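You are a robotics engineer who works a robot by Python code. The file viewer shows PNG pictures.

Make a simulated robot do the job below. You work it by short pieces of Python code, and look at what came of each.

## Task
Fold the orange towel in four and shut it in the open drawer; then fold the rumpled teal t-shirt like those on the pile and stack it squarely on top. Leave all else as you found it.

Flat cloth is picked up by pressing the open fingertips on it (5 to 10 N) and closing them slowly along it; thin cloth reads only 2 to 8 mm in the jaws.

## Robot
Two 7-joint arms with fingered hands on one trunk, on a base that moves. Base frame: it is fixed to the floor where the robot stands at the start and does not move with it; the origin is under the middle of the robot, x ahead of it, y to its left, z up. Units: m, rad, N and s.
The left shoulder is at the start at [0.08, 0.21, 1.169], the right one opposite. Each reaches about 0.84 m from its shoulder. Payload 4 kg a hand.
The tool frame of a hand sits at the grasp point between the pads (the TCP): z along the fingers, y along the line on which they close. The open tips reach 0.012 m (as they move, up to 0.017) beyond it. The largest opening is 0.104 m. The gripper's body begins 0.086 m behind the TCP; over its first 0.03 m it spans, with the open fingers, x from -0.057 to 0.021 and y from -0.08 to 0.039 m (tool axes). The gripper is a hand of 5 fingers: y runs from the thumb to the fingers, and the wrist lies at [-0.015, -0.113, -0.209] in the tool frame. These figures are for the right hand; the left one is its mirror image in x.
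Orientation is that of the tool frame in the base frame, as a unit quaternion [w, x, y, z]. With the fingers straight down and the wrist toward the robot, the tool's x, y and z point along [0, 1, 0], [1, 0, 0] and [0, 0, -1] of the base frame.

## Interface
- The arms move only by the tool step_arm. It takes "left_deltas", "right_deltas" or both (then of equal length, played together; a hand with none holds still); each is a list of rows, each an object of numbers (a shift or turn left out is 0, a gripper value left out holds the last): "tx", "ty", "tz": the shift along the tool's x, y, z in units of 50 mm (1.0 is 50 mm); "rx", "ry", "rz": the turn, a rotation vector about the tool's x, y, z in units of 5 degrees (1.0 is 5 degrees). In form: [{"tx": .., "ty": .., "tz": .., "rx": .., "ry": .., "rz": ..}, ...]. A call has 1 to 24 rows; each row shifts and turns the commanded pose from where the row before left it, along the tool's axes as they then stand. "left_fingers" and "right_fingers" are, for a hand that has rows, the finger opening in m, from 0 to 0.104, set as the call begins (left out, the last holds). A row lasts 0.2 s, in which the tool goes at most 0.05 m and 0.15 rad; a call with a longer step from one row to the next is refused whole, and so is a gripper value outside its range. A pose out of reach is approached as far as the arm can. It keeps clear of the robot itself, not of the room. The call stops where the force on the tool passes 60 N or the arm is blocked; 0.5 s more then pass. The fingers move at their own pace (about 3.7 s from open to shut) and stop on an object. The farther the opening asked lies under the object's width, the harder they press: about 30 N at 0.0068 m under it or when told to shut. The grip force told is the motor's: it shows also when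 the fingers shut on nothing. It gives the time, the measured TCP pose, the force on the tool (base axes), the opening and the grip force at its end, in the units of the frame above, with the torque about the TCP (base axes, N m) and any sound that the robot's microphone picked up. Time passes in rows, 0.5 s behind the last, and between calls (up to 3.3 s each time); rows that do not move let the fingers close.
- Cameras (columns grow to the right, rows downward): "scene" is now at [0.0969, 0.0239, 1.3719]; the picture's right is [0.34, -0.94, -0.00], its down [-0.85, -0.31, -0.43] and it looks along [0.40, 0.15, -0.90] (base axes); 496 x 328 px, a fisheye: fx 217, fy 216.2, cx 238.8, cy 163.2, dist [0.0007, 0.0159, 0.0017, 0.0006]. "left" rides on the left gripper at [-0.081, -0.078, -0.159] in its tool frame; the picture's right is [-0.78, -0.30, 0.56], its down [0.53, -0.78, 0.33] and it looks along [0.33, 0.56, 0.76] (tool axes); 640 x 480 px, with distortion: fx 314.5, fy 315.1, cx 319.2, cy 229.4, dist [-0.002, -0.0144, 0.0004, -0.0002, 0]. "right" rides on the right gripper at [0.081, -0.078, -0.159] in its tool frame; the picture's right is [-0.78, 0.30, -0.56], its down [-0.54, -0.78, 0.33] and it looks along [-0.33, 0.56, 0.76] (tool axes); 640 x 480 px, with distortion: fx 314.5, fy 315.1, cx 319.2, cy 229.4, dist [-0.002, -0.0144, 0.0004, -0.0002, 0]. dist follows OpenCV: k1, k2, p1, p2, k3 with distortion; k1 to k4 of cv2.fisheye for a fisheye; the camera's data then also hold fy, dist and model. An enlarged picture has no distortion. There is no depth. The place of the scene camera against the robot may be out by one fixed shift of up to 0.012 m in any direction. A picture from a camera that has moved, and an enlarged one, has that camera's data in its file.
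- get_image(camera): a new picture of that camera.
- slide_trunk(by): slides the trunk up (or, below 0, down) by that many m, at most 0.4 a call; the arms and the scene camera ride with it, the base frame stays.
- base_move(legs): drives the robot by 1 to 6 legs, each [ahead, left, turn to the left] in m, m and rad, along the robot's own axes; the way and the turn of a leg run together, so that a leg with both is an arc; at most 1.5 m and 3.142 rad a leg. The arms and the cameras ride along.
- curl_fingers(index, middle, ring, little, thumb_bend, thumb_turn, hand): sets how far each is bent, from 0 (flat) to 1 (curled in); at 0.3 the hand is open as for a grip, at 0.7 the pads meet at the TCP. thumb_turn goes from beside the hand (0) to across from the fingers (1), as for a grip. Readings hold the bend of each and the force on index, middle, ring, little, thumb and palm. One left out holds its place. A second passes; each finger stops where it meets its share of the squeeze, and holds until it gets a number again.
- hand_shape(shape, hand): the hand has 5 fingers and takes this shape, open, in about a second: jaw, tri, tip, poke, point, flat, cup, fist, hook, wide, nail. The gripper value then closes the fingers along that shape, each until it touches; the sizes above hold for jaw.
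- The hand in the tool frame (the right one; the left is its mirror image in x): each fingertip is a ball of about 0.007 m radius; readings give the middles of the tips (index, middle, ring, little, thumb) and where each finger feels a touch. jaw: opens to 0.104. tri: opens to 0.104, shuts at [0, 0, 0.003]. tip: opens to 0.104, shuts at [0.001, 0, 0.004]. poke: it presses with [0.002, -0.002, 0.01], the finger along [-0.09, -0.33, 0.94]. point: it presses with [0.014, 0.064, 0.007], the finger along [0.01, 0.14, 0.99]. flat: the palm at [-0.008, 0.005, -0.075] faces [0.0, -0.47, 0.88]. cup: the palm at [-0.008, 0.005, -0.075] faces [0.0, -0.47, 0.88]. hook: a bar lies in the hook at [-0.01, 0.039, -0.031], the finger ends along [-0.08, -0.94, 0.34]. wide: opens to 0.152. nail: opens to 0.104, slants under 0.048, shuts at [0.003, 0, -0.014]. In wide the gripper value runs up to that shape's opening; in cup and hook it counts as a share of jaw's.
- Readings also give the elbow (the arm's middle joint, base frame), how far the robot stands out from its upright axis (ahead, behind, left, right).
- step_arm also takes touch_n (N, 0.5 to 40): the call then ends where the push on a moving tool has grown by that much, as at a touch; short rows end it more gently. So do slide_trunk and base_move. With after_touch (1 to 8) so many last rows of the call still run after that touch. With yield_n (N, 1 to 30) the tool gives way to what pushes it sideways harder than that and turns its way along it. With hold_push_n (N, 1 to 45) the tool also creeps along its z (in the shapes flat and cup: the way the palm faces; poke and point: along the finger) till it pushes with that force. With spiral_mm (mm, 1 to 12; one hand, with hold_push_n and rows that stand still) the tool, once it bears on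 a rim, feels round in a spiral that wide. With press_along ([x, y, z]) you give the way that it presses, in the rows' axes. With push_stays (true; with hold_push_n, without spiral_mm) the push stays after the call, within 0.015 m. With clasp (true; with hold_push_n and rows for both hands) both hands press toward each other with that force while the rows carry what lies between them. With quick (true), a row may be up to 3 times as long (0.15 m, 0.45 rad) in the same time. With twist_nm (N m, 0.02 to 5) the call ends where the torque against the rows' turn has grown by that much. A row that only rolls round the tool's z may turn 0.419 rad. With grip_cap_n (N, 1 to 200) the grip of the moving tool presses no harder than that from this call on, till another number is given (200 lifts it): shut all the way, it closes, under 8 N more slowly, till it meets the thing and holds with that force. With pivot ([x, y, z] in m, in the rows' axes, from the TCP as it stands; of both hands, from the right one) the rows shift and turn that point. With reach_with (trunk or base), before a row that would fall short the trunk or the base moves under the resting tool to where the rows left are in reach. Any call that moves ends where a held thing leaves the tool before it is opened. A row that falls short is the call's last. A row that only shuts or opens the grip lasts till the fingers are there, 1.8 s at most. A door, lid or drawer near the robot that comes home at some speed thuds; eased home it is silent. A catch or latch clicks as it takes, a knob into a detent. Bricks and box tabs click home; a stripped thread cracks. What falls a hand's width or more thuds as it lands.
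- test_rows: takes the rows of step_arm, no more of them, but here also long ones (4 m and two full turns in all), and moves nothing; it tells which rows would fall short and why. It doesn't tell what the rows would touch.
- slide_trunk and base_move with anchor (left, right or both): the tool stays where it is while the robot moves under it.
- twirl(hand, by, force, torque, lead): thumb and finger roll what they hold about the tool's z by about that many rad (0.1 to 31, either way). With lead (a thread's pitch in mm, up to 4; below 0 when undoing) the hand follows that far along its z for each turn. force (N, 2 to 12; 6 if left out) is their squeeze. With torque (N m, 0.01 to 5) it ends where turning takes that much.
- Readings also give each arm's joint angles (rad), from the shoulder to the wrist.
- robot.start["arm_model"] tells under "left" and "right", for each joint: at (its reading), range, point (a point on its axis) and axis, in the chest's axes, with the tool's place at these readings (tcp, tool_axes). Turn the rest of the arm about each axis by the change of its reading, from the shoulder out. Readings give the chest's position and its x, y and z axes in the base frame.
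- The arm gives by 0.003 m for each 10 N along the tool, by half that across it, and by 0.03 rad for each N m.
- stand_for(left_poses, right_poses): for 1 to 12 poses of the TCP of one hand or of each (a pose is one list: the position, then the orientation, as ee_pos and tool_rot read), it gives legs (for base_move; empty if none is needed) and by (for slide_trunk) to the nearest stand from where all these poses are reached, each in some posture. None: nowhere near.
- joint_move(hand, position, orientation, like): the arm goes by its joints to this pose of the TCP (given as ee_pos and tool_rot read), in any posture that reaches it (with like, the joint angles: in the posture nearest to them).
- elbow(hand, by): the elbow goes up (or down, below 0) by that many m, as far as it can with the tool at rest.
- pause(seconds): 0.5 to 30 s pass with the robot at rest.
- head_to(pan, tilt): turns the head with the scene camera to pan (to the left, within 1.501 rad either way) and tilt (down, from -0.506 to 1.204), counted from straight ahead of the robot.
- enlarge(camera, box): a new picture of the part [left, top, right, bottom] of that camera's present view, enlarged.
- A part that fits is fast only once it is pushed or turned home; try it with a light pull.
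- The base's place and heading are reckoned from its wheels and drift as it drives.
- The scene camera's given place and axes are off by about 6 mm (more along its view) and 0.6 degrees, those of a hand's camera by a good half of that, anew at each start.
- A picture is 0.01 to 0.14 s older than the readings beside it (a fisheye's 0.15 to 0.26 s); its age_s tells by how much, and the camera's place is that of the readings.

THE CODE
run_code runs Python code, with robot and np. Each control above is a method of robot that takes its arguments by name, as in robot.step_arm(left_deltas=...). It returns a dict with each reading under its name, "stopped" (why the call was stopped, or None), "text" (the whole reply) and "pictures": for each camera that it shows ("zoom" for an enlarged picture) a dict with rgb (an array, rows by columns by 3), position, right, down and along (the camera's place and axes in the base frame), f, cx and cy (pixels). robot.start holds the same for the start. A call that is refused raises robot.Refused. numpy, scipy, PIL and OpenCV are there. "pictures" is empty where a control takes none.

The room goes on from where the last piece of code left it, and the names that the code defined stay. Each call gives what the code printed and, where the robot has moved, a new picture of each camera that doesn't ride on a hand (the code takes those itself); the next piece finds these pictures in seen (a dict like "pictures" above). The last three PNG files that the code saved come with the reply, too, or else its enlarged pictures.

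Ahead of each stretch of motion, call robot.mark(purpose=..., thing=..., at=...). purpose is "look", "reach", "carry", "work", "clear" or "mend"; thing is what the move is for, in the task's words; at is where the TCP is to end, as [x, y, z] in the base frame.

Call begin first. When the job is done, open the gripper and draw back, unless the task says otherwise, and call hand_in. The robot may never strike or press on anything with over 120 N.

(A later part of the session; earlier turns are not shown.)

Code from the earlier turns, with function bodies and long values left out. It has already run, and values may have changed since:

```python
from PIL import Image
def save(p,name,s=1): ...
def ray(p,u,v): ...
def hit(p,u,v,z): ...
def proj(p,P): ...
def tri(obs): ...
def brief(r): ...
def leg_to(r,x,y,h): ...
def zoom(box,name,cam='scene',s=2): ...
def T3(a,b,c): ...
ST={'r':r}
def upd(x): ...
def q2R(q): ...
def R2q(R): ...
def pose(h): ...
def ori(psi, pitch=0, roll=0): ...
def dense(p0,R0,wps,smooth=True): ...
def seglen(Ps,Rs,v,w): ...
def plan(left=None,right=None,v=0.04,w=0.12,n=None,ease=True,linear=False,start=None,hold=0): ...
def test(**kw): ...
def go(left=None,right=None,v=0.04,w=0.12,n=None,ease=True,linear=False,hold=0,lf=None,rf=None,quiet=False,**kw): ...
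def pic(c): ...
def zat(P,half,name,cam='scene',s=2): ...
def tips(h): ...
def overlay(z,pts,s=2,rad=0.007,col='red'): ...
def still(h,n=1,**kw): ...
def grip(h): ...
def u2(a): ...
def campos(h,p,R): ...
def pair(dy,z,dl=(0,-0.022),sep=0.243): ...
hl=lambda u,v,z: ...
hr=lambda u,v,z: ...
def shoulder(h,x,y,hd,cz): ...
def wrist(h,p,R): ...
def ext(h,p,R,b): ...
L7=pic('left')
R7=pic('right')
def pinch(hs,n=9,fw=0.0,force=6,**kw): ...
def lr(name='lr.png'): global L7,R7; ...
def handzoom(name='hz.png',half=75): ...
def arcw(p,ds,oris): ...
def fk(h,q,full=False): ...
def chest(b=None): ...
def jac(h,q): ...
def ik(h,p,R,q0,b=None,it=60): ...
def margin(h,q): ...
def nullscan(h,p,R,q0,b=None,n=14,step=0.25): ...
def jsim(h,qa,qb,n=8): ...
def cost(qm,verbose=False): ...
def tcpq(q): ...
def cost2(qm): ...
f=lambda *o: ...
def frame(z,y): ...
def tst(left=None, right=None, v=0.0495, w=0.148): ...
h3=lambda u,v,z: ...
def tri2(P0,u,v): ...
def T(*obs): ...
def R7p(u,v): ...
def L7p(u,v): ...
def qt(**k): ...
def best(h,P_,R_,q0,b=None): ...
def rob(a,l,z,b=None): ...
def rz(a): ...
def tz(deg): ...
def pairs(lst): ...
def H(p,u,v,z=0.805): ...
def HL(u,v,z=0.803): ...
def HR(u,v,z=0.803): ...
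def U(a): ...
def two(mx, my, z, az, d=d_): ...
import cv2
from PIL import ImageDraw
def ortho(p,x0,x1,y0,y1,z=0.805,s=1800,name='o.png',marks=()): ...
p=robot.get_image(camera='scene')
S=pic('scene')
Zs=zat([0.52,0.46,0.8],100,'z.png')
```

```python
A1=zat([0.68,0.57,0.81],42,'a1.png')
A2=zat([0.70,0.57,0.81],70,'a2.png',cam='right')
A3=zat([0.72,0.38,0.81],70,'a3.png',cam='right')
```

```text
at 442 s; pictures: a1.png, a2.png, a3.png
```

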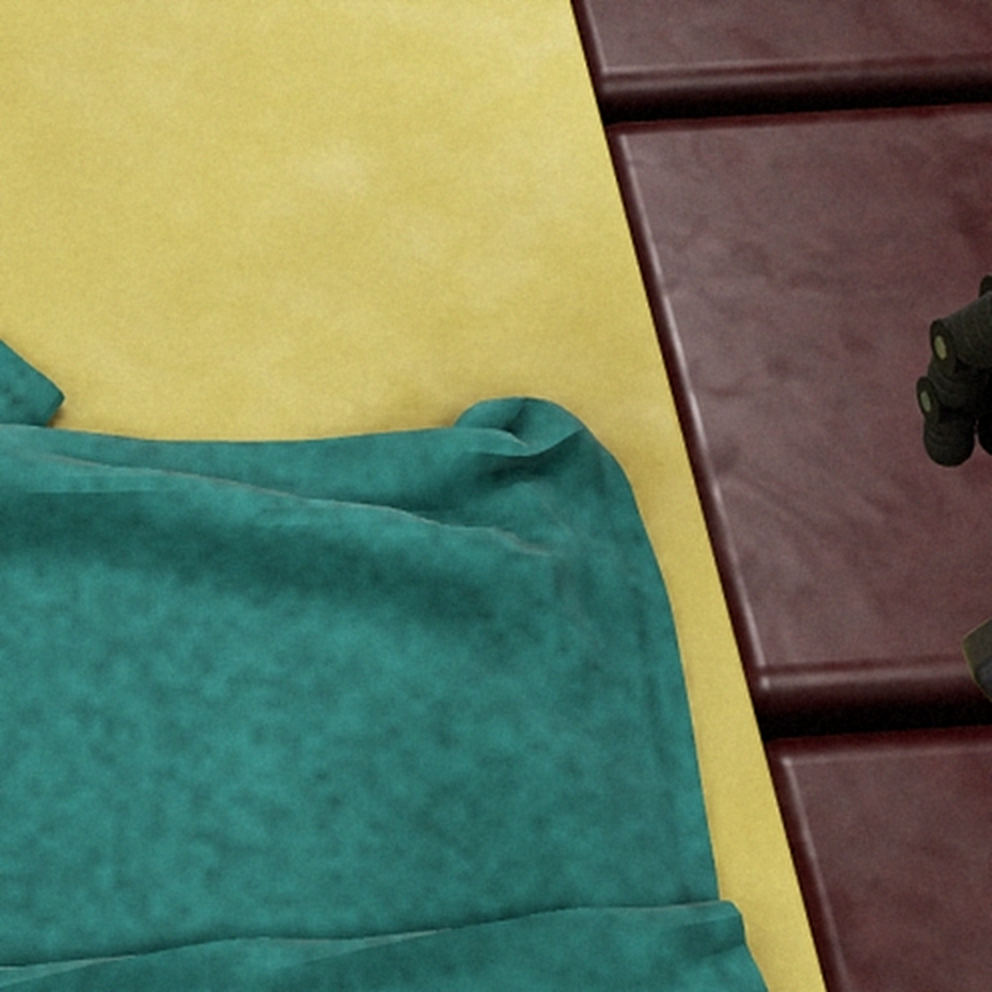

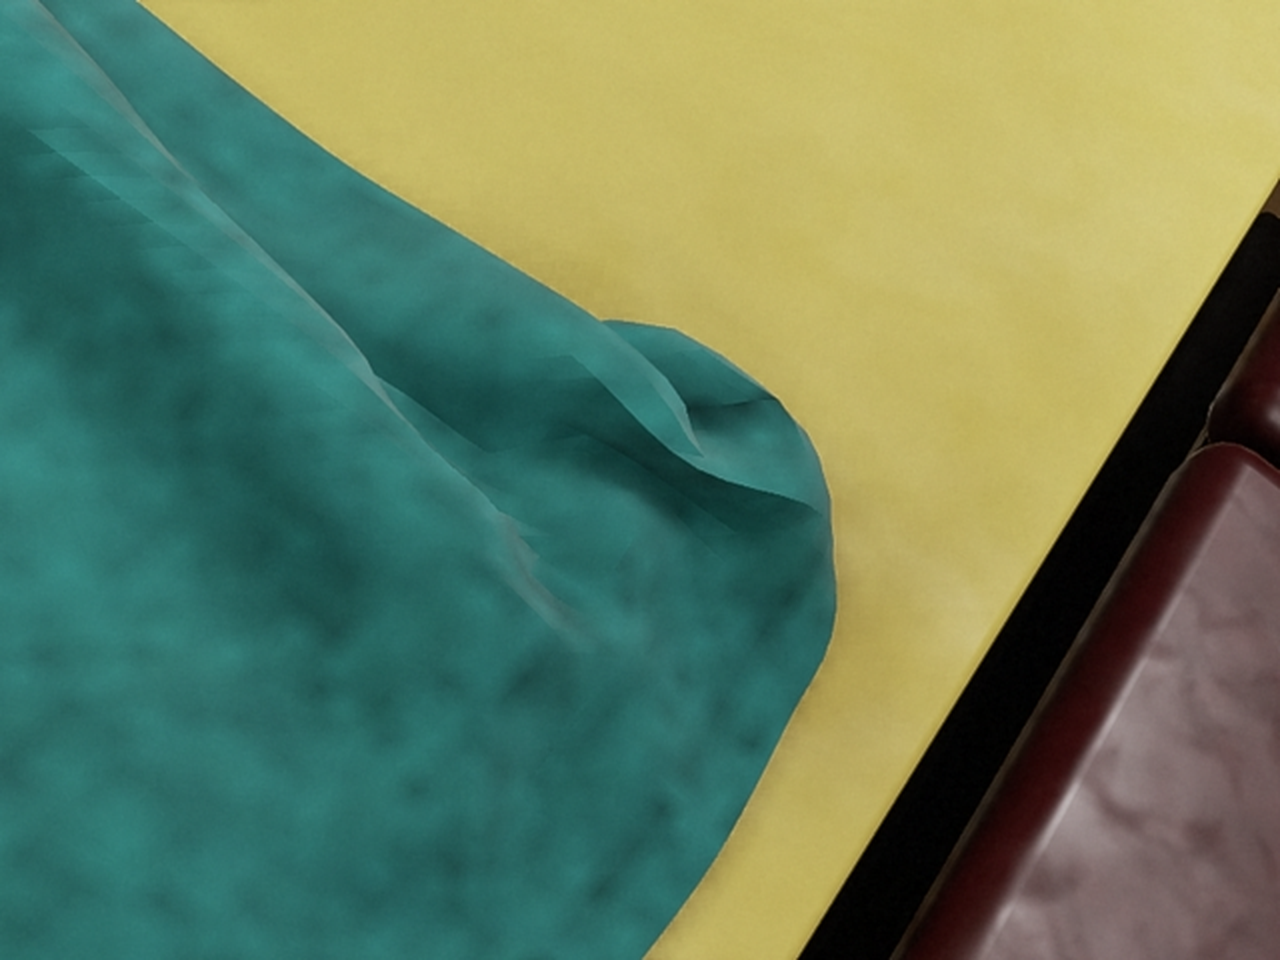

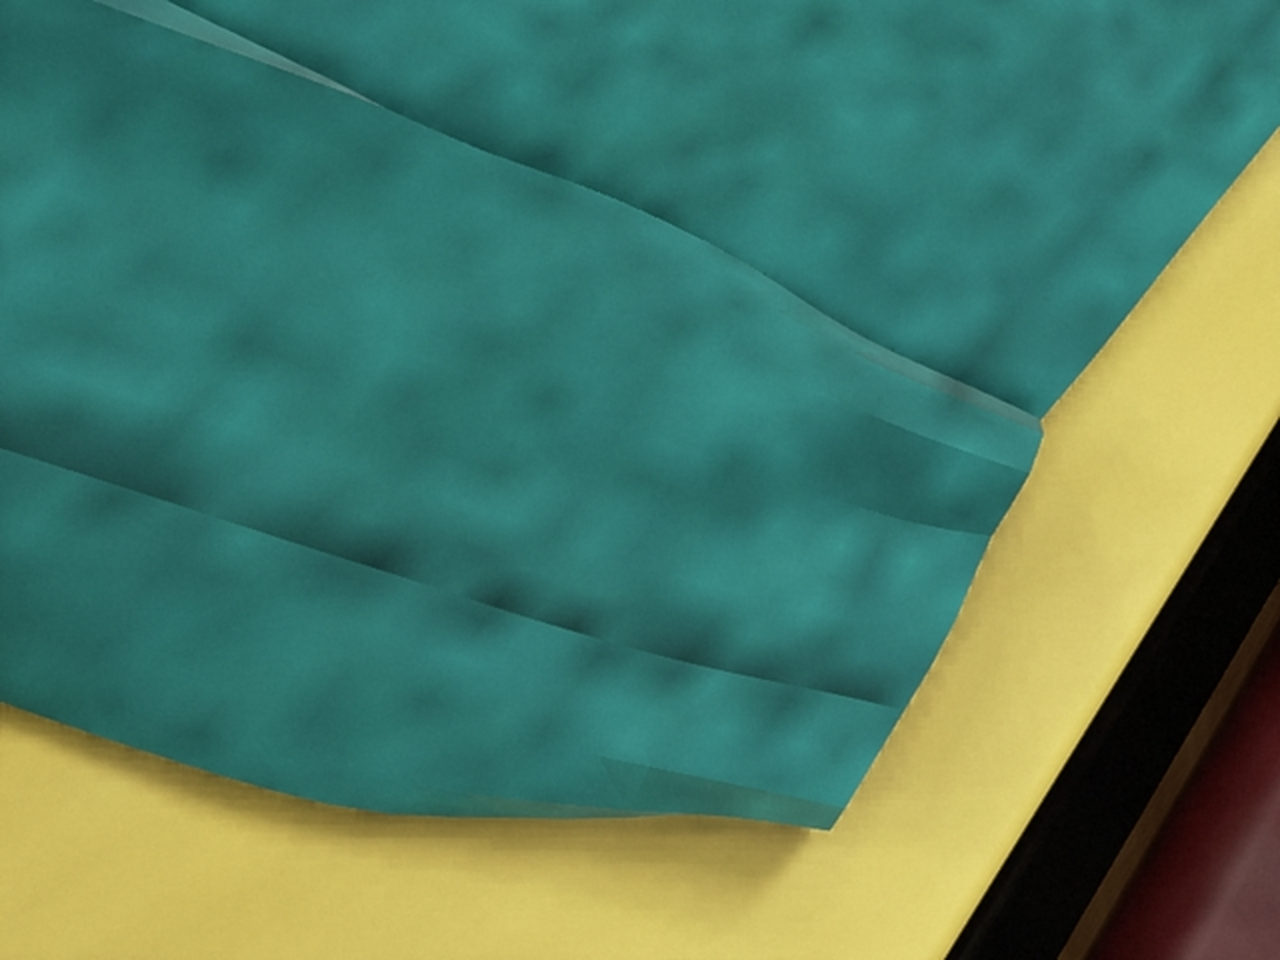

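```python
print('far notch',T((A1,523,456),(A2,700,455)))
print('far ridge end',T((A1,586,429),(A2,822,512)))
print('far lobe start',T((A1,456,427),(A2,603,321)))
print('pleat hem end',T((A1,735,903),(A3,1042,422)))
print('near corner',T((Zs,761,513),(A3,831,829)))
print('near seam end',T((Zs,754,494),(A3,906,710)))
print('cuff top',T((Zs,455,236),(L7,700/1.5*2,187/1.5*2)))
print('cuff low',T((Zs,513,288),(L7,836/1.5*2,159/1.5*2)), T((L7,836/1.5*2,159/1.5*2),(R7,(1117-960)/1.5*2,155/1.5*2)))
print('cuff top LR',T((L7,700/1.5*2,187/1.5*2),(R7,(1114-960)/1.5*2,63/1.5*2)))
B1=zat([0.43,0.33,0.81],42,'a1.png')
B2=zat([0.42,0.58,0.81],80,'a2.png',cam='left')
B3=zat([0.42,0.33,0.81],80,'a3.png',cam='left')
```

```text
far notch (array([0.7022, 0.5813, 0.81  ]), [0.0012, 0.0012])
far ridge end (array([0.7261, 0.591 , 0.8112]), [0.001, 0.001])
far lobe start (array([0.6751, 0.5863, 0.8184]), [0.0007, 0.0007])
pleat hem end (array([0.7541, 0.4048, 0.8228]), [0.0005, 0.0005])
near corner (array([0.7655, 0.3589, 0.8158]), [0.0002, 0.0002])
near seam end (array([0.7618, 0.3733, 0.8207]), [0.0022, 0.0022])
cuff top (array([0.4553, 0.668 , 0.8085]), [0.004, 0.004])
cuff low (array([0.5256, 0.5968, 0.812 ]), [0.003, 0.003]) (array([0.5294, 0.5989, 0.8056]), [0.0009, 0.0009])
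cuff top LR (array([0.4569, 0.6676, 0.8087]), [0.0035, 0.0035])
at 442 s; pictures: a1.png, a2.png, a3.png
```

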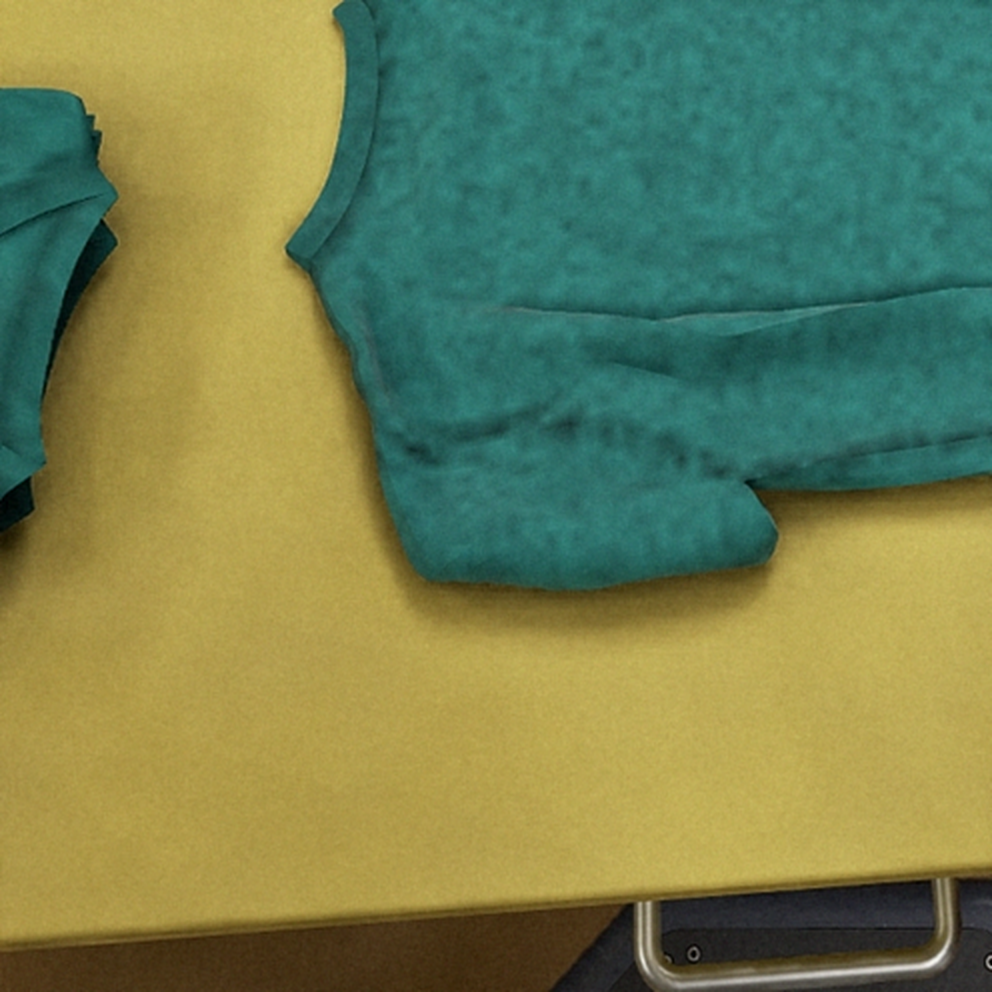

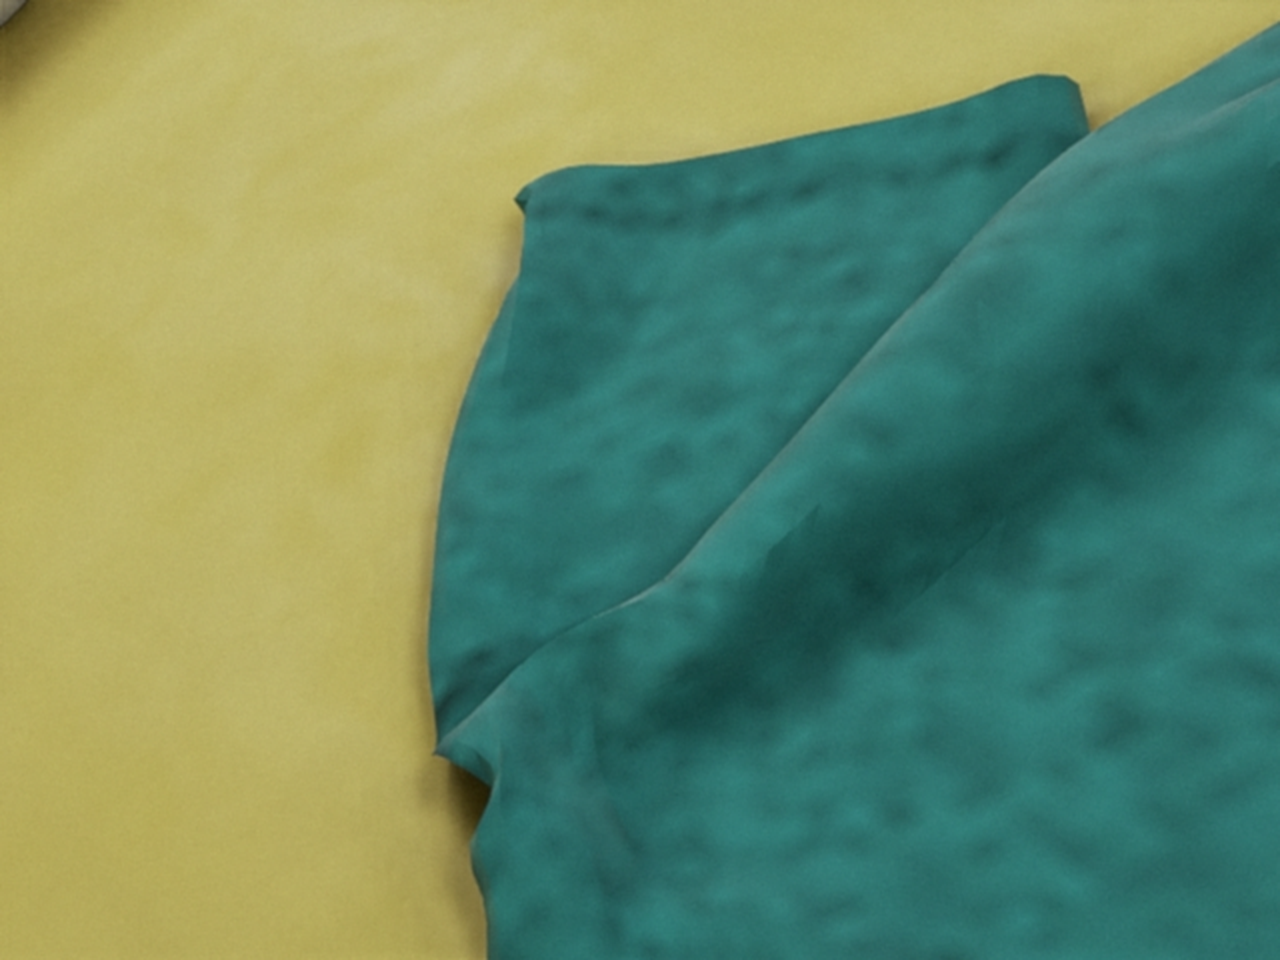

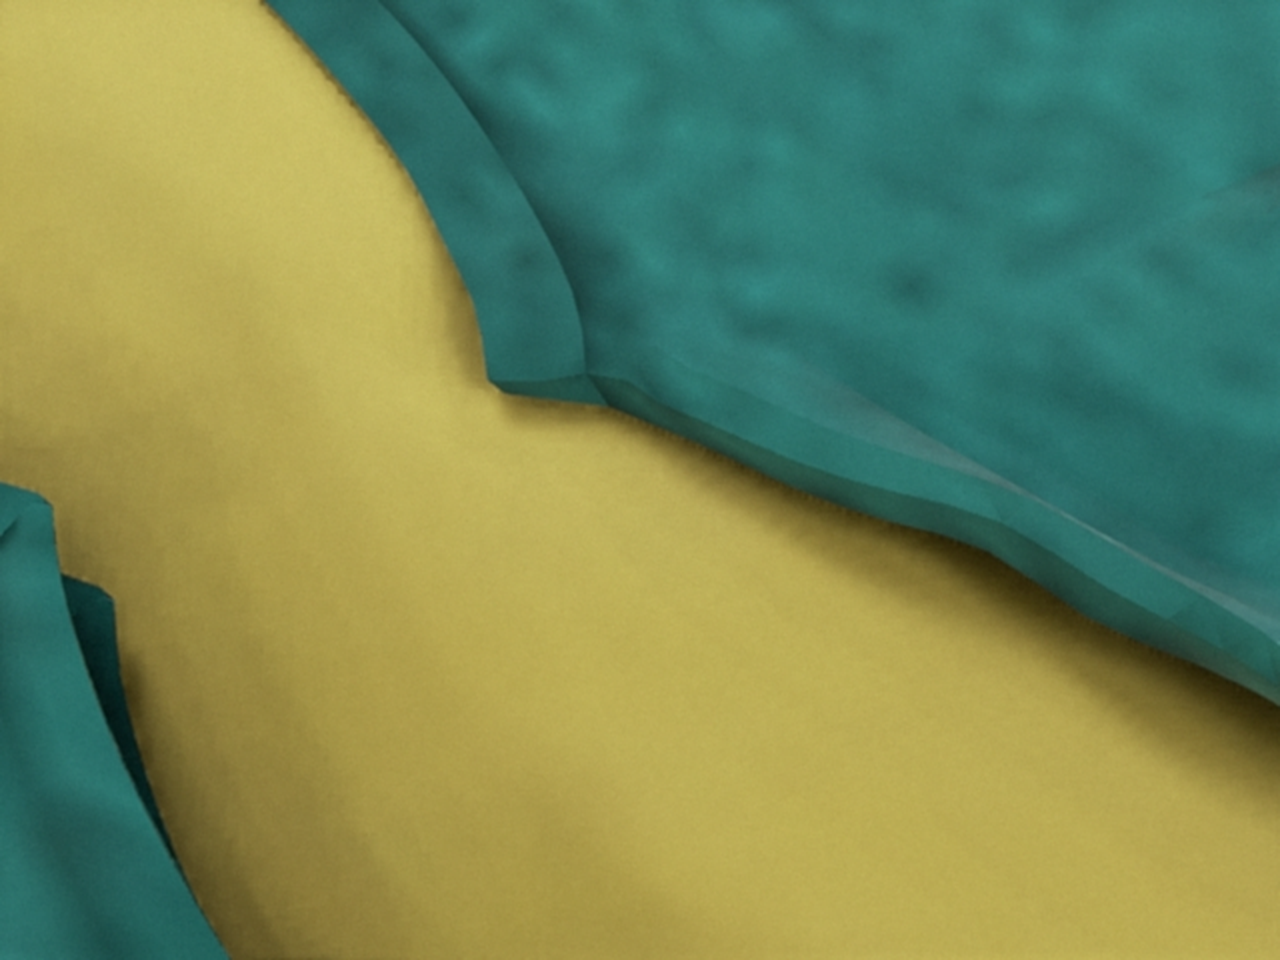

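```python
for h in ('left','right'): print(h,np.round(robot.start['arm_model'][h]['range'],2).tolist())
ql=ST['r']['left_joint angles']; qr=ST['r']['right_joint angles']
for cz in (1.378,1.30,1.24):
    b=(0.5465,0.002,1.594,cz); print('chest',cz)
    for nm,h,P,R in [('Lgrasp','left',[0.425,0.294,0.82],ori(1.57,10,0)),('Lend','left',[0.425,0.43,0.845],ori(1.57,-25,0)),('Lend40','left',[0.425,0.43,0.845],ori(1.57,-40,0)),
                     ('Rgrasp','right',[0.735,0.398,0.827],ori(1.62,0,0)),('Rend','right',[0.73,0.485,0.835],ori(1.62,0,0)),
                     ('Lfar','left',[0.412,0.63,0.815],ori(1.65,3,0)),('Rfar','right',[0.705,0.596,0.815],ori(1.6,3,0)),
                     ('Lfarend','left',[0.42,0.46,0.86],ori(1.6,40,0)),('Rfarend','right',[0.71,0.49,0.86],ori(1.6,40,0))]:
        print('  ',nm,ext(h,P,R,b),best(h,np.array(P),R,ql if h=='left' else qr,b))
```

```text
left [[-1.87, 1.87], [-1.15, 2.16], [-2.57, 2.57], [0.03, 2.57], [-2.86, 2.86], [-2.01, 2.01], [-3.0, 3.0]]
right [[-1.87, 1.87], [-1.15, 2.16], [-2.57, 2.57], [0.03, 2.57], [-2.86, 2.86], [-2.01, 2.01], [-3.0, 3.0]]
chest 1.378
   Lgrasp 0.385 (np.float64(0.46), array([ 0.44, -0.7 , -0.36,  1.61, -0.16, -0.15, -0.13]), array([ 0.42, -0.11,  1.16]))
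   Lend 0.455 (np.float64(-0.13), array([ 2.  , -0.59, -1.62,  1.28, -0.55, -1.16, -0.27]), array([0.49, 0.13, 1.13]))
   Lend40 0.506 (np.float64(0.8), array([ 0.42,  0.94, -1.76,  1.  ,  1.13, -1.14,  0.72]), array([0.21, 0.29, 1.2 ]))
   Rgrasp 0.395 (np.float64(0.9), array([ 0.02, -0.26,  0.01,  1.57,  0.05, -0.67, -0.08]), array([ 0.76, -0.01,  1.09]))
   Rend 0.439 (np.float64(1.19), array([ 0.64,  0.03, -0.65,  1.36,  0.03, -0.75, -0.02]), array([0.76, 0.07, 1.08]))
   Lfar 0.564 (np.float64(0.53), array([ 0.15,  0.96, -1.97,  0.56,  0.53, -0.45,  1.45]), array([0.27, 0.32, 1.21]))
   Rfar 0.528 (np.float64(0.82), array([-0.65,  0.76,  1.64,  0.85, -0.3 , -0.46, -0.91]), array([0.61, 0.23, 1.16]))
   Lfarend 0.466 (np.float64(0.37), array([ 1.44, -0.64, -0.68,  1.23,  1.85, -0.67, -2.63]), array([0.52, 0.04, 1.15]))
   Rfarend 0.468 (np.float64(0.95), array([-0.11, -0.2 ,  0.  ,  1.22,  0.29,  0.34, -0.25]), array([0.77, 0.01, 1.09]))
chest 1.3
   Lgrasp 0.311 (np.float64(0.36), array([ 0.33, -0.79, -0.38,  1.92, -0.36, -0.36,  0.08]), array([ 0.41, -0.14,  1.1 ]))
   Lend 0.409 (np.float64(0.74), array([ 0.67,  0.94, -1.75,  1.5 ,  0.77, -1.26,  0.97]), array([0.16, 0.25, 1.13]))
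   Lend40 0.463 (np.float64(0.74), array([ 0.49,  1.13, -1.82,  1.24,  1.25, -1.25,  0.84]), array([0.18, 0.3 , 1.18]))
   Rgrasp 0.33 (np.float64(0.73), array([ 0.91, -0.37, -0.63,  1.84,  0.04, -0.94, -0.42]), array([ 0.67, -0.  ,  1.03]))
   Rend 0.383 (np.float64(0.95), array([ 0.79,  0.05, -0.81,  1.62,  0.03, -1.01, -0.  ]), array([0.77, 0.08, 1.  ]))
   Lfar 0.517 (np.float64(0.89), array([ 0.37,  0.93, -1.59,  0.92,  0.37, -0.75,  1.13]), array([0.22, 0.29, 1.12]))
   Rfar 0.478 (np.float64(1.12), array([-0.69,  0.53,  1.07,  1.16, -0.23, -0.78, -0.36]), array([0.65, 0.18, 1.04]))
   Lfarend 0.395 (np.float64(0.84), array([-0.38, -0.31, -0.05,  1.57,  1.42,  0.44, -1.31]), array([ 0.29, -0.03,  1.02]))
   Rfarend 0.397 (np.float64(0.86), array([-0.1 , -0.3 ,  0.  ,  1.56,  0.87,  0.12, -0.85]), array([ 0.77, -0.02,  1.02]))
chest 1.24
   Lgrasp 0.255 (np.float64(0.33), array([ 0.22, -0.82, -0.41,  2.13, -0.45, -0.56,  0.2 ]), array([ 0.38, -0.15,  1.05]))
   Lend 0.38 (np.float64(0.71), array([ 0.66,  1.16, -1.79,  1.63,  0.96, -1.29,  1.07]), array([0.15, 0.28, 1.13]))
   Lend40 0.438 (np.float64(0.69), array([ 0.5 ,  1.33, -1.87,  1.37,  1.43, -1.27,  0.9 ]), array([0.17, 0.32, 1.17]))
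   Rgrasp 0.284 (np.float64(0.55), array([ 1.24, -0.46, -0.89,  2.02, -0.04, -1.14, -0.53]), array([0.62, 0.02, 0.98]))
   Rend 0.346 (np.float64(0.79), array([ 1.07,  0.19, -1.19,  1.77,  0.1 , -1.2 ,  0.14]), array([0.81, 0.09, 0.94]))
   Lfar 0.487 (np.float64(1.07), array([-0.5 ,  0.59,  0.54,  1.11, -0.35, -0.93,  0.09]), array([0.41, 0.21, 0.98]))
   Rfar 0.445 (np.float64(1.07), array([ 0.72,  0.78, -1.42,  1.33,  0.32, -0.94,  0.73]), array([0.9 , 0.23, 1.02]))
   Lfarend 0.342 (np.float64(0.63), array([ 0.65, -0.52, -0.64,  1.79, -0.26, -0.03, -0.05]), array([ 0.43, -0.06,  0.99]))
   Rfarend 0.345 (np.float64(0.79), array([-0.49, -0.34,  0.26,  1.78, -1.02, -0.24,  1.15]), array([ 0.81, -0.02,  0.96]))
at 442 s; pictures: none, as the robot has not moved
```

```python
Lg=np.array([0.425,0.293,0.818]); Rg=np.array([0.735,0.398,0.828])
RL=ori(1.57,10,0); RR=ori(1.62,0,0)
Lw=[(np.array([0.39,0.33,0.90]),ori(1.54,10,0)),(Lg+[0,0,0.03],RL)]
Rw=[(np.array([0.748,0.407,0.91]),ori(1.65,2,0)),(Rg+[0,0,0.03],RR)]
for pe in (-15,-25,-35):
    t=test(left=Lw+[(Lg,RL),(np.array([0.425,0.315,0.865]),ori(1.57,0,0)),(np.array([0.425,0.37,0.885]),ori(1.57,pe*0.6,0)),(np.array([0.425,0.428,0.85]),ori(1.57,pe,0))],
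       right=Rw+[(Rg,RR),(np.array([0.735,0.415,0.85]),RR),(np.array([0.733,0.45,0.865]),RR),(np.array([0.731,0.487,0.84]),RR)],v=0.045,w=0.14)
```

```text
13 rows: every row is in reach
left fingertips at the last pose, as now bent (base frame): [[0.432, 0.452, 0.84], [0.415, 0.452, 0.84], [0.399, 0.454, 0.844], [0.384, 0.458, 0.855], [0.426, 0.403, 0.854]]
right fingertips at the last pose, as now bent (base frame): [[0.725, 0.512, 0.836], [0.742, 0.512, 0.836], [0.758, 0.513, 0.84], [0.772, 0.516, 0.852], [0.733, 0.461, 0.837]]
13 rows: every row is in reach
left fingertips at the last pose, as now bent (base frame): [[0.432, 0.45, 0.836], [0.415, 0.45, 0.836], [0.399, 0.452, 0.839], [0.384, 0.458, 0.85], [0.426, 0.404, 0.859]]
right fingertips at the last pose, as now bent (base frame): [[0.724, 0.511, 0.836], [0.741, 0.512, 0.836], [0.757, 0.513, 0.84], [0.772, 0.516, 0.851], [0.733, 0.461, 0.837]]
14 rows: every row is in reach
left fingertips at the last pose, as now bent (base frame): [[0.432, 0.447, 0.833], [0.415, 0.447, 0.833], [0.399, 0.45, 0.835], [0.384, 0.458, 0.845], [0.426, 0.406, 0.863]]
right fingertips at the last pose, as now bent (base frame): [[0.724, 0.511, 0.836], [0.741, 0.512, 0.836], [0.757, 0.513, 0.84], [0.772, 0.516, 0.852], [0.733, 0.461, 0.837]]
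at 442 s; pictures: scene
```

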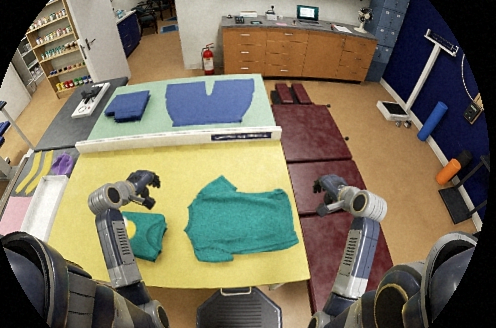

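```python
robot.mark(purpose='reach',thing='teal t-shirt (near side)',at=[0.425,0.293,0.818])
go(left=Lw,right=Rw,v=0.04)
print(ST['r']['left_joint angles'],ST['r']['right_joint angles'])
lr()
handzoom()
```

```text
{'t': 445.1, 'stopped': None, 'left_ee_pos': [0.4258, 0.2936, 0.8483], 'left_ft_force': [-0.4, -0.7, -1.0], 'left_opening': 0.0366, 'right_ee_pos': [0.7361, 0.3978, 0.8578], 'right_ft_force': [2.2, -1.6, 1.1], 'right_opening': 0.0361, 'robot x, y, heading': [0.5468, -0.0029, 1.594]}
  > left joints allow a turn about the tool's z of: [0.0, -0.524]
  > right joints allow a turn about the tool's z of: [3.142, -3.316]
left err [0.0008 0.0006 0.0003] roterr 0.1 rows 9
right err [ 0.0011 -0.0002 -0.0002] roterr 0.1 rows 9
[1.278, -0.991, -0.321, 1.731, 0.918, -0.614, -1.904] [-0.01, -0.278, 0.023, 1.688, 0.037, -0.766, -0.051]
at 445 s; pictures: scene, lr.png, hz.png
```

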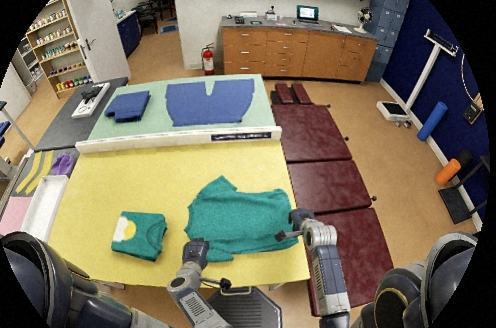

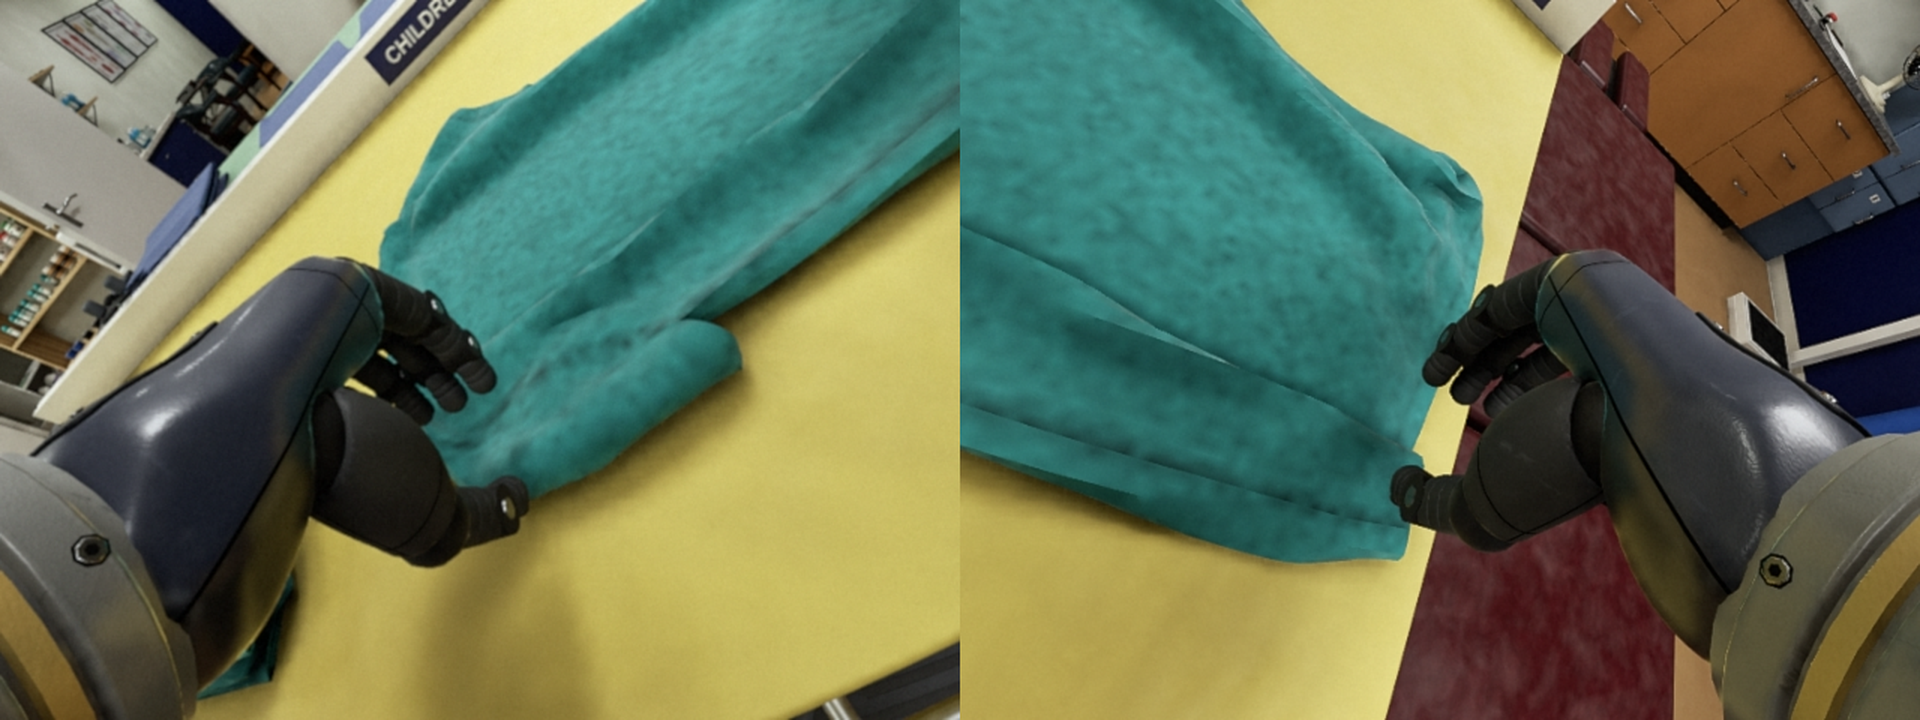

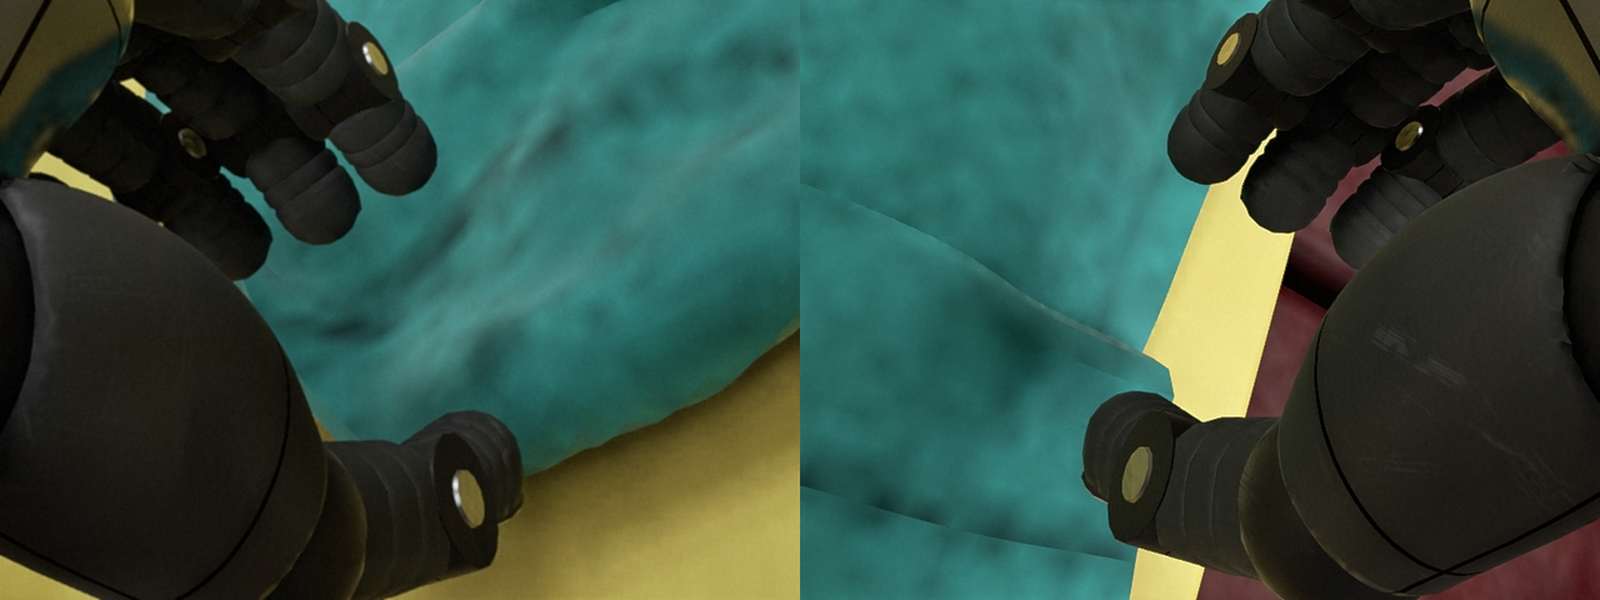

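```python
print('sleeve edge',[HL(u,v,0.805) for u,v in [(530,497),(560,487),(620,455),(740,371)]])
print('sleeve corner',T((L7,741/1.5*2,371/1.5*2),(B1,770,560)))
print('pleat end',T((R7,(1421-960)/1.5*2,455/1.5*2),(A3,1042,422)))
print('pleat crest', [HR(u,v,0.82) for u,v in [(1421,455),(1380,435),(1340,410),(1230,362)]])
print('pleat kink',T((R7,(1231-960)/1.5*2,363/1.5*2),(A3,378,104)))
print('near corner',T((R7,(1400-960)/1.5*2,559/1.5*2),(A3,831,829)))
print(ST['r']['left_elbow'])
for pe in (-25,-35):
  t=test(left=[(Lg,RL),(np.array([0.425,0.315,0.865]),ori(1.57,0,0)),(np.array([0.425,0.37,0.885]),ori(1.57,pe*0.6,0)),(np.array([0.425,0.428,0.85]),ori(1.57,pe,0))],
       right=[(Rg,RR),(np.array([0.735,0.415,0.85]),RR),(np.array([0.733,0.45,0.865]),RR),(np.array([0.731,0.487,0.84]),RR)],v=0.02,w=0.08)
```

```text
sleeve edge [array([0.417, 0.282, 0.805]), array([0.432, 0.279, 0.805]), array([0.463, 0.279, 0.805]), array([0.52 , 0.287, 0.805])]
sleeve corner (array([0.52  , 0.2966, 0.7871]), [0.0015, 0.0015])
pleat end (array([0.7548, 0.4062, 0.8141]), [0.001, 0.001])
pleat crest [array([0.752, 0.403, 0.82 ]), array([0.729, 0.4  , 0.82 ]), array([0.707, 0.4  , 0.82 ]), array([0.657, 0.391, 0.82 ])]
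pleat kink (array([0.6586, 0.4032, 0.7838]), [0.0023, 0.0023])
near corner (array([0.7662, 0.359 , 0.8112]), [0.0002, 0.0002])
[0.587, 0.001, 1.23]
13 rows: left hand would fall short: row 12, 13 (row 12: joint 1 at its end (1 is at the shoulder); short by 0.006 m and 0.017 rad; another posture of the arm reaches the last pose; with reach_with the robot looks for a place from which the rows are in reach)
left fingertips at the last pose, as now bent (base frame): [[0.431, 0.449, 0.836], [0.414, 0.449, 0.836], [0.398, 0.451, 0.839], [0.383, 0.457, 0.85], [0.425, 0.403, 0.859]]
right fingertips at the last pose, as now bent (base frame): [[0.723, 0.512, 0.836], [0.74, 0.513, 0.836], [0.756, 0.513, 0.84], [0.771, 0.516, 0.852], [0.732, 0.461, 0.837]]
14 rows: left hand would fall short: row 12, 13, 14 (row 12: joint 1 at its end (1 is at the shoulder); short by 0.01 m and 0.035 rad; another posture of the arm reaches the last pose; with reach_with the robot looks for a place from which the rows are in reach)
left fingertips at the last pose, as now bent (base frame): [[0.431, 0.446, 0.833], [0.414, 0.446, 0.833], [0.398, 0.449, 0.835], [0.383, 0.457, 0.845], [0.425, 0.405, 0.863]]
right fingertips at the last pose, as now bent (base frame): [[0.723, 0.512, 0.836], [0.74, 0.513, 0.836], [0.756, 0.514, 0.84], [0.771, 0.516, 0.852], [0.732, 0.461, 0.837]]
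at 445 s; pictures: scene
```

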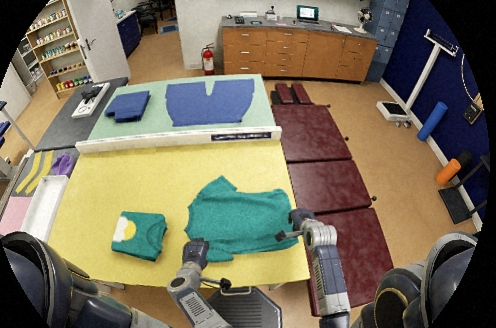

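```python
Lg=np.array([0.425,0.291,0.812]); Rg=np.array([0.733,0.397,0.824])
t=test(left=[(Lg+[0,0,0.006],RL),(np.array([0.425,0.315,0.865]),ori(1.57,3,0)),(np.array([0.425,0.37,0.885]),ori(1.57,-8,0)),(np.array([0.425,0.425,0.85]),ori(1.57,-15,0))],v=0.02,w=0.08)
if 'every row is in reach' in t['text']:
    go(left=[(Lg+[0,0,0.014],RL)],right=[(Rg,RR)],v=0.012,ease=False)
    go(left=[(Lg,RL)],v=0.006,ease=False,touch_n=5)
    still('left',2,hold_push_n=6)
    a,b=handzoom('hz0.png')
```

```text
12 rows: every row is in reach
left fingertips at the last pose, as now bent (base frame): [[0.431, 0.448, 0.84], [0.414, 0.448, 0.84], [0.398, 0.45, 0.843], [0.383, 0.454, 0.855], [0.425, 0.399, 0.854]]
{'t': 446.0, 'stopped': None, 'left_ee_pos': [0.425, 0.2911, 0.8263], 'left_ft_force': [-0.2, 1.8, -0.7], 'left_opening': 0.0366, 'right_ee_pos': [0.7325, 0.3975, 0.8237], 'right_ft_force': [-0.2, -0.6, 1.7], 'right_opening': 0.0361, 'robot x, y, heading': [0.5468, -0.0029, 1.594]}
  > left joints allow a turn about the tool's z of: [0.0, -0.698]
  > right joints allow a turn about the tool's z of: [2.793, -3.142]
left err [0.     0.0001 0.0003] roterr 0.1 rows 3
right err [-0.0005  0.0005 -0.0003] roterr 0.1 rows 3
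{'t': 447.3, 'stopped': "stopped in row 3 (left hand): the force on the tool changed by as much as was asked; the commanded pose now lies on the row's line, as far along as the tool got", 'left_ee_pos': [0.4252, 0.291, 0.8172], 'left_ft_force': [-0.6, 1.1, 1.2], 'left_opening': 0.0366, 'right_ee_pos': [0.7325, 0.3975, 0.8237], 'right_ft_force': [-0.8, -1.7, 3.0], 'right_opening': 0.0361, 'robot x, y, heading': [0.5468, -0.0029, 1.594]}
  > left joints allow a turn about the tool's z of: [0.0, -0.873]
  > stopped in row 3 (left hand): the force on the tool changed by as much as was asked; the commanded pose now lies on the row's line, as far along as the tool got
left err [0.0002 0.     0.0052] roterr 0.1 rows 3
{'t': 447.8, 'stopped': None, 'left_ee_pos': [0.4248, 0.2909, 0.817], 'left_ft_force': [-0.4, -0.1, 6.1], 'left_opening': 0.0368, 'right_ee_pos': [0.7327, 0.3972, 0.824], 'right_ft_force': [-0.8, -1.8, 3.1], 'right_opening': 0.0361, 'robot x, y, heading': [0.5468, -0.0029, 1.594]}
  > left joints allow a turn about the tool's z of: [0.0, -0.873]
at 448 s; pictures: scene, hz0.png
```

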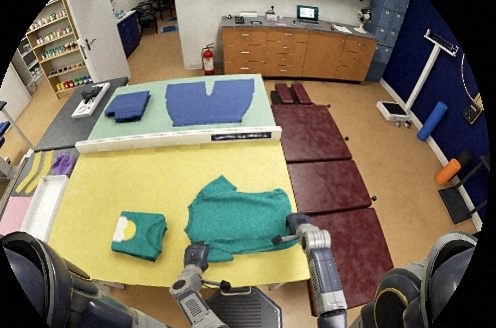

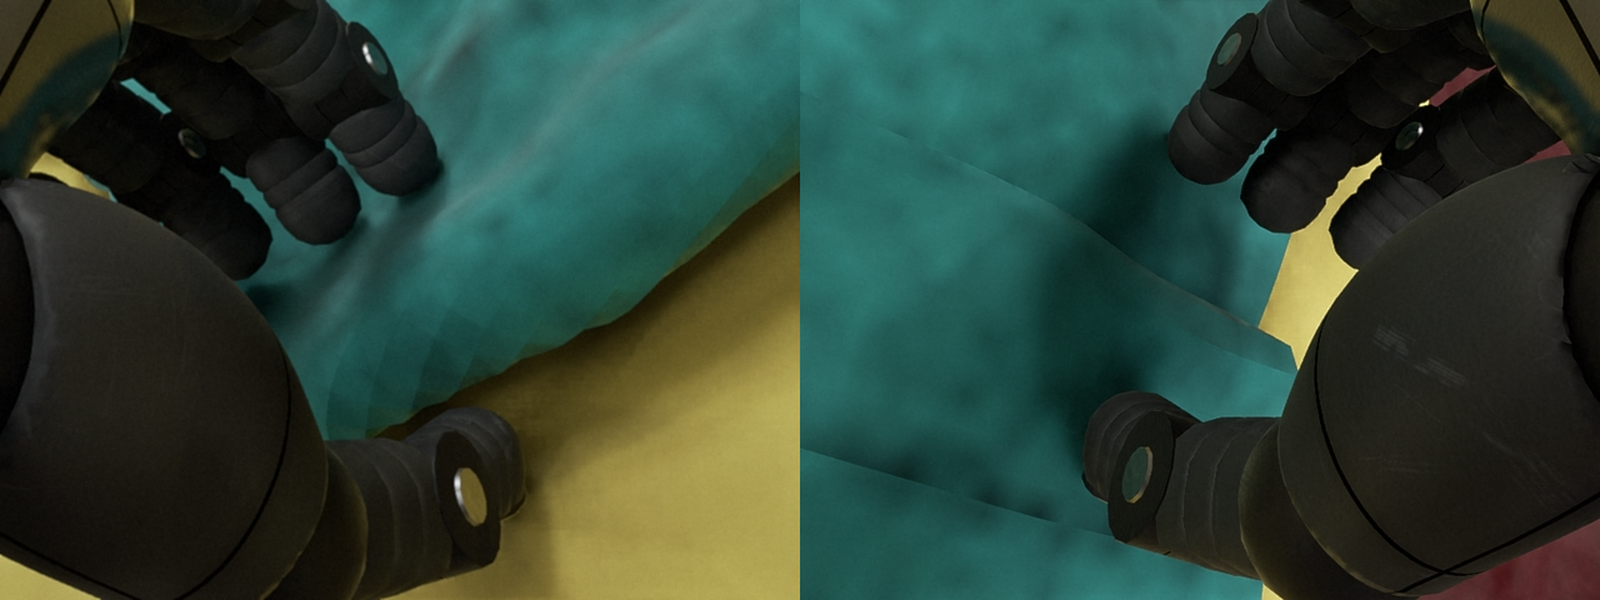

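```python
still('left',1,left_fingers=0,hold_push_n=6)
still('right',1,right_fingers=0)
a,b=handzoom('hz0.png')
robot.mark(purpose='work',thing='teal t-shirt (fold near side over the back)',at=[0.425,0.425,0.85])
go(left=[(np.array([0.425,0.303,0.852]),ori(1.57,5,0))],right=[(np.array([0.733,0.412,0.848]),RR)],v=0.012,ease=False)
lr(); a,b=handzoom('hz.png')
```

```text
{'t': 450.3, 'stopped': None, 'left_ee_pos': [0.4239, 0.2918, 0.8152], 'left_ft_force': [-1.7, 0.0, 2.3], 'left_opening': 0.0, 'right_ee_pos': [0.7325, 0.3973, 0.8239], 'right_ft_force': [-0.9, -1.7, 3.0], 'right_opening': 0.0361, 'robot x, y, heading': [0.5468, -0.0029, 1.594]}
  > left joints allow a turn about the tool's z of: [0.0, -0.873]
{'t': 452.9, 'stopped': None, 'left_ee_pos': [0.424, 0.2919, 0.8151], 'left_ft_force': [-1.6, -0.3, 2.6], 'left_opening': 0.0, 'right_ee_pos': [0.7326, 0.3973, 0.8239], 'right_ft_force': [-0.8, -1.8, 2.8], 'right_opening': 0.0, 'robot x, y, heading': [0.5468, -0.0029, 1.594]}
  > right joints allow a turn about the tool's z of: [2.793, -3.142]
{'t': 454.4, 'stopped': None, 'left_ee_pos': [0.4253, 0.303, 0.8508], 'left_ft_force': [-1.3, -2.3, -1.8], 'left_opening': 0.0, 'right_ee_pos': [0.7334, 0.412, 0.8474], 'right_ft_force': [-0.3, -0.5, 1.3], 'right_opening': 0.0, 'robot x, y, heading': [0.5468, -0.0029, 1.594]}
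  > left joints allow a turn about the tool's z of: [5.236, -3.142]
  > right joints allow a turn about the tool's z of: [2.967, -3.142]
left err [ 0.0003  0.     -0.0012] roterr 0.4 rows 4
right err [ 0.0004  0.     -0.0006] roterr 0.1 rows 4
at 454 s; pictures: scene, hz0.png, lr.png, hz.png
```

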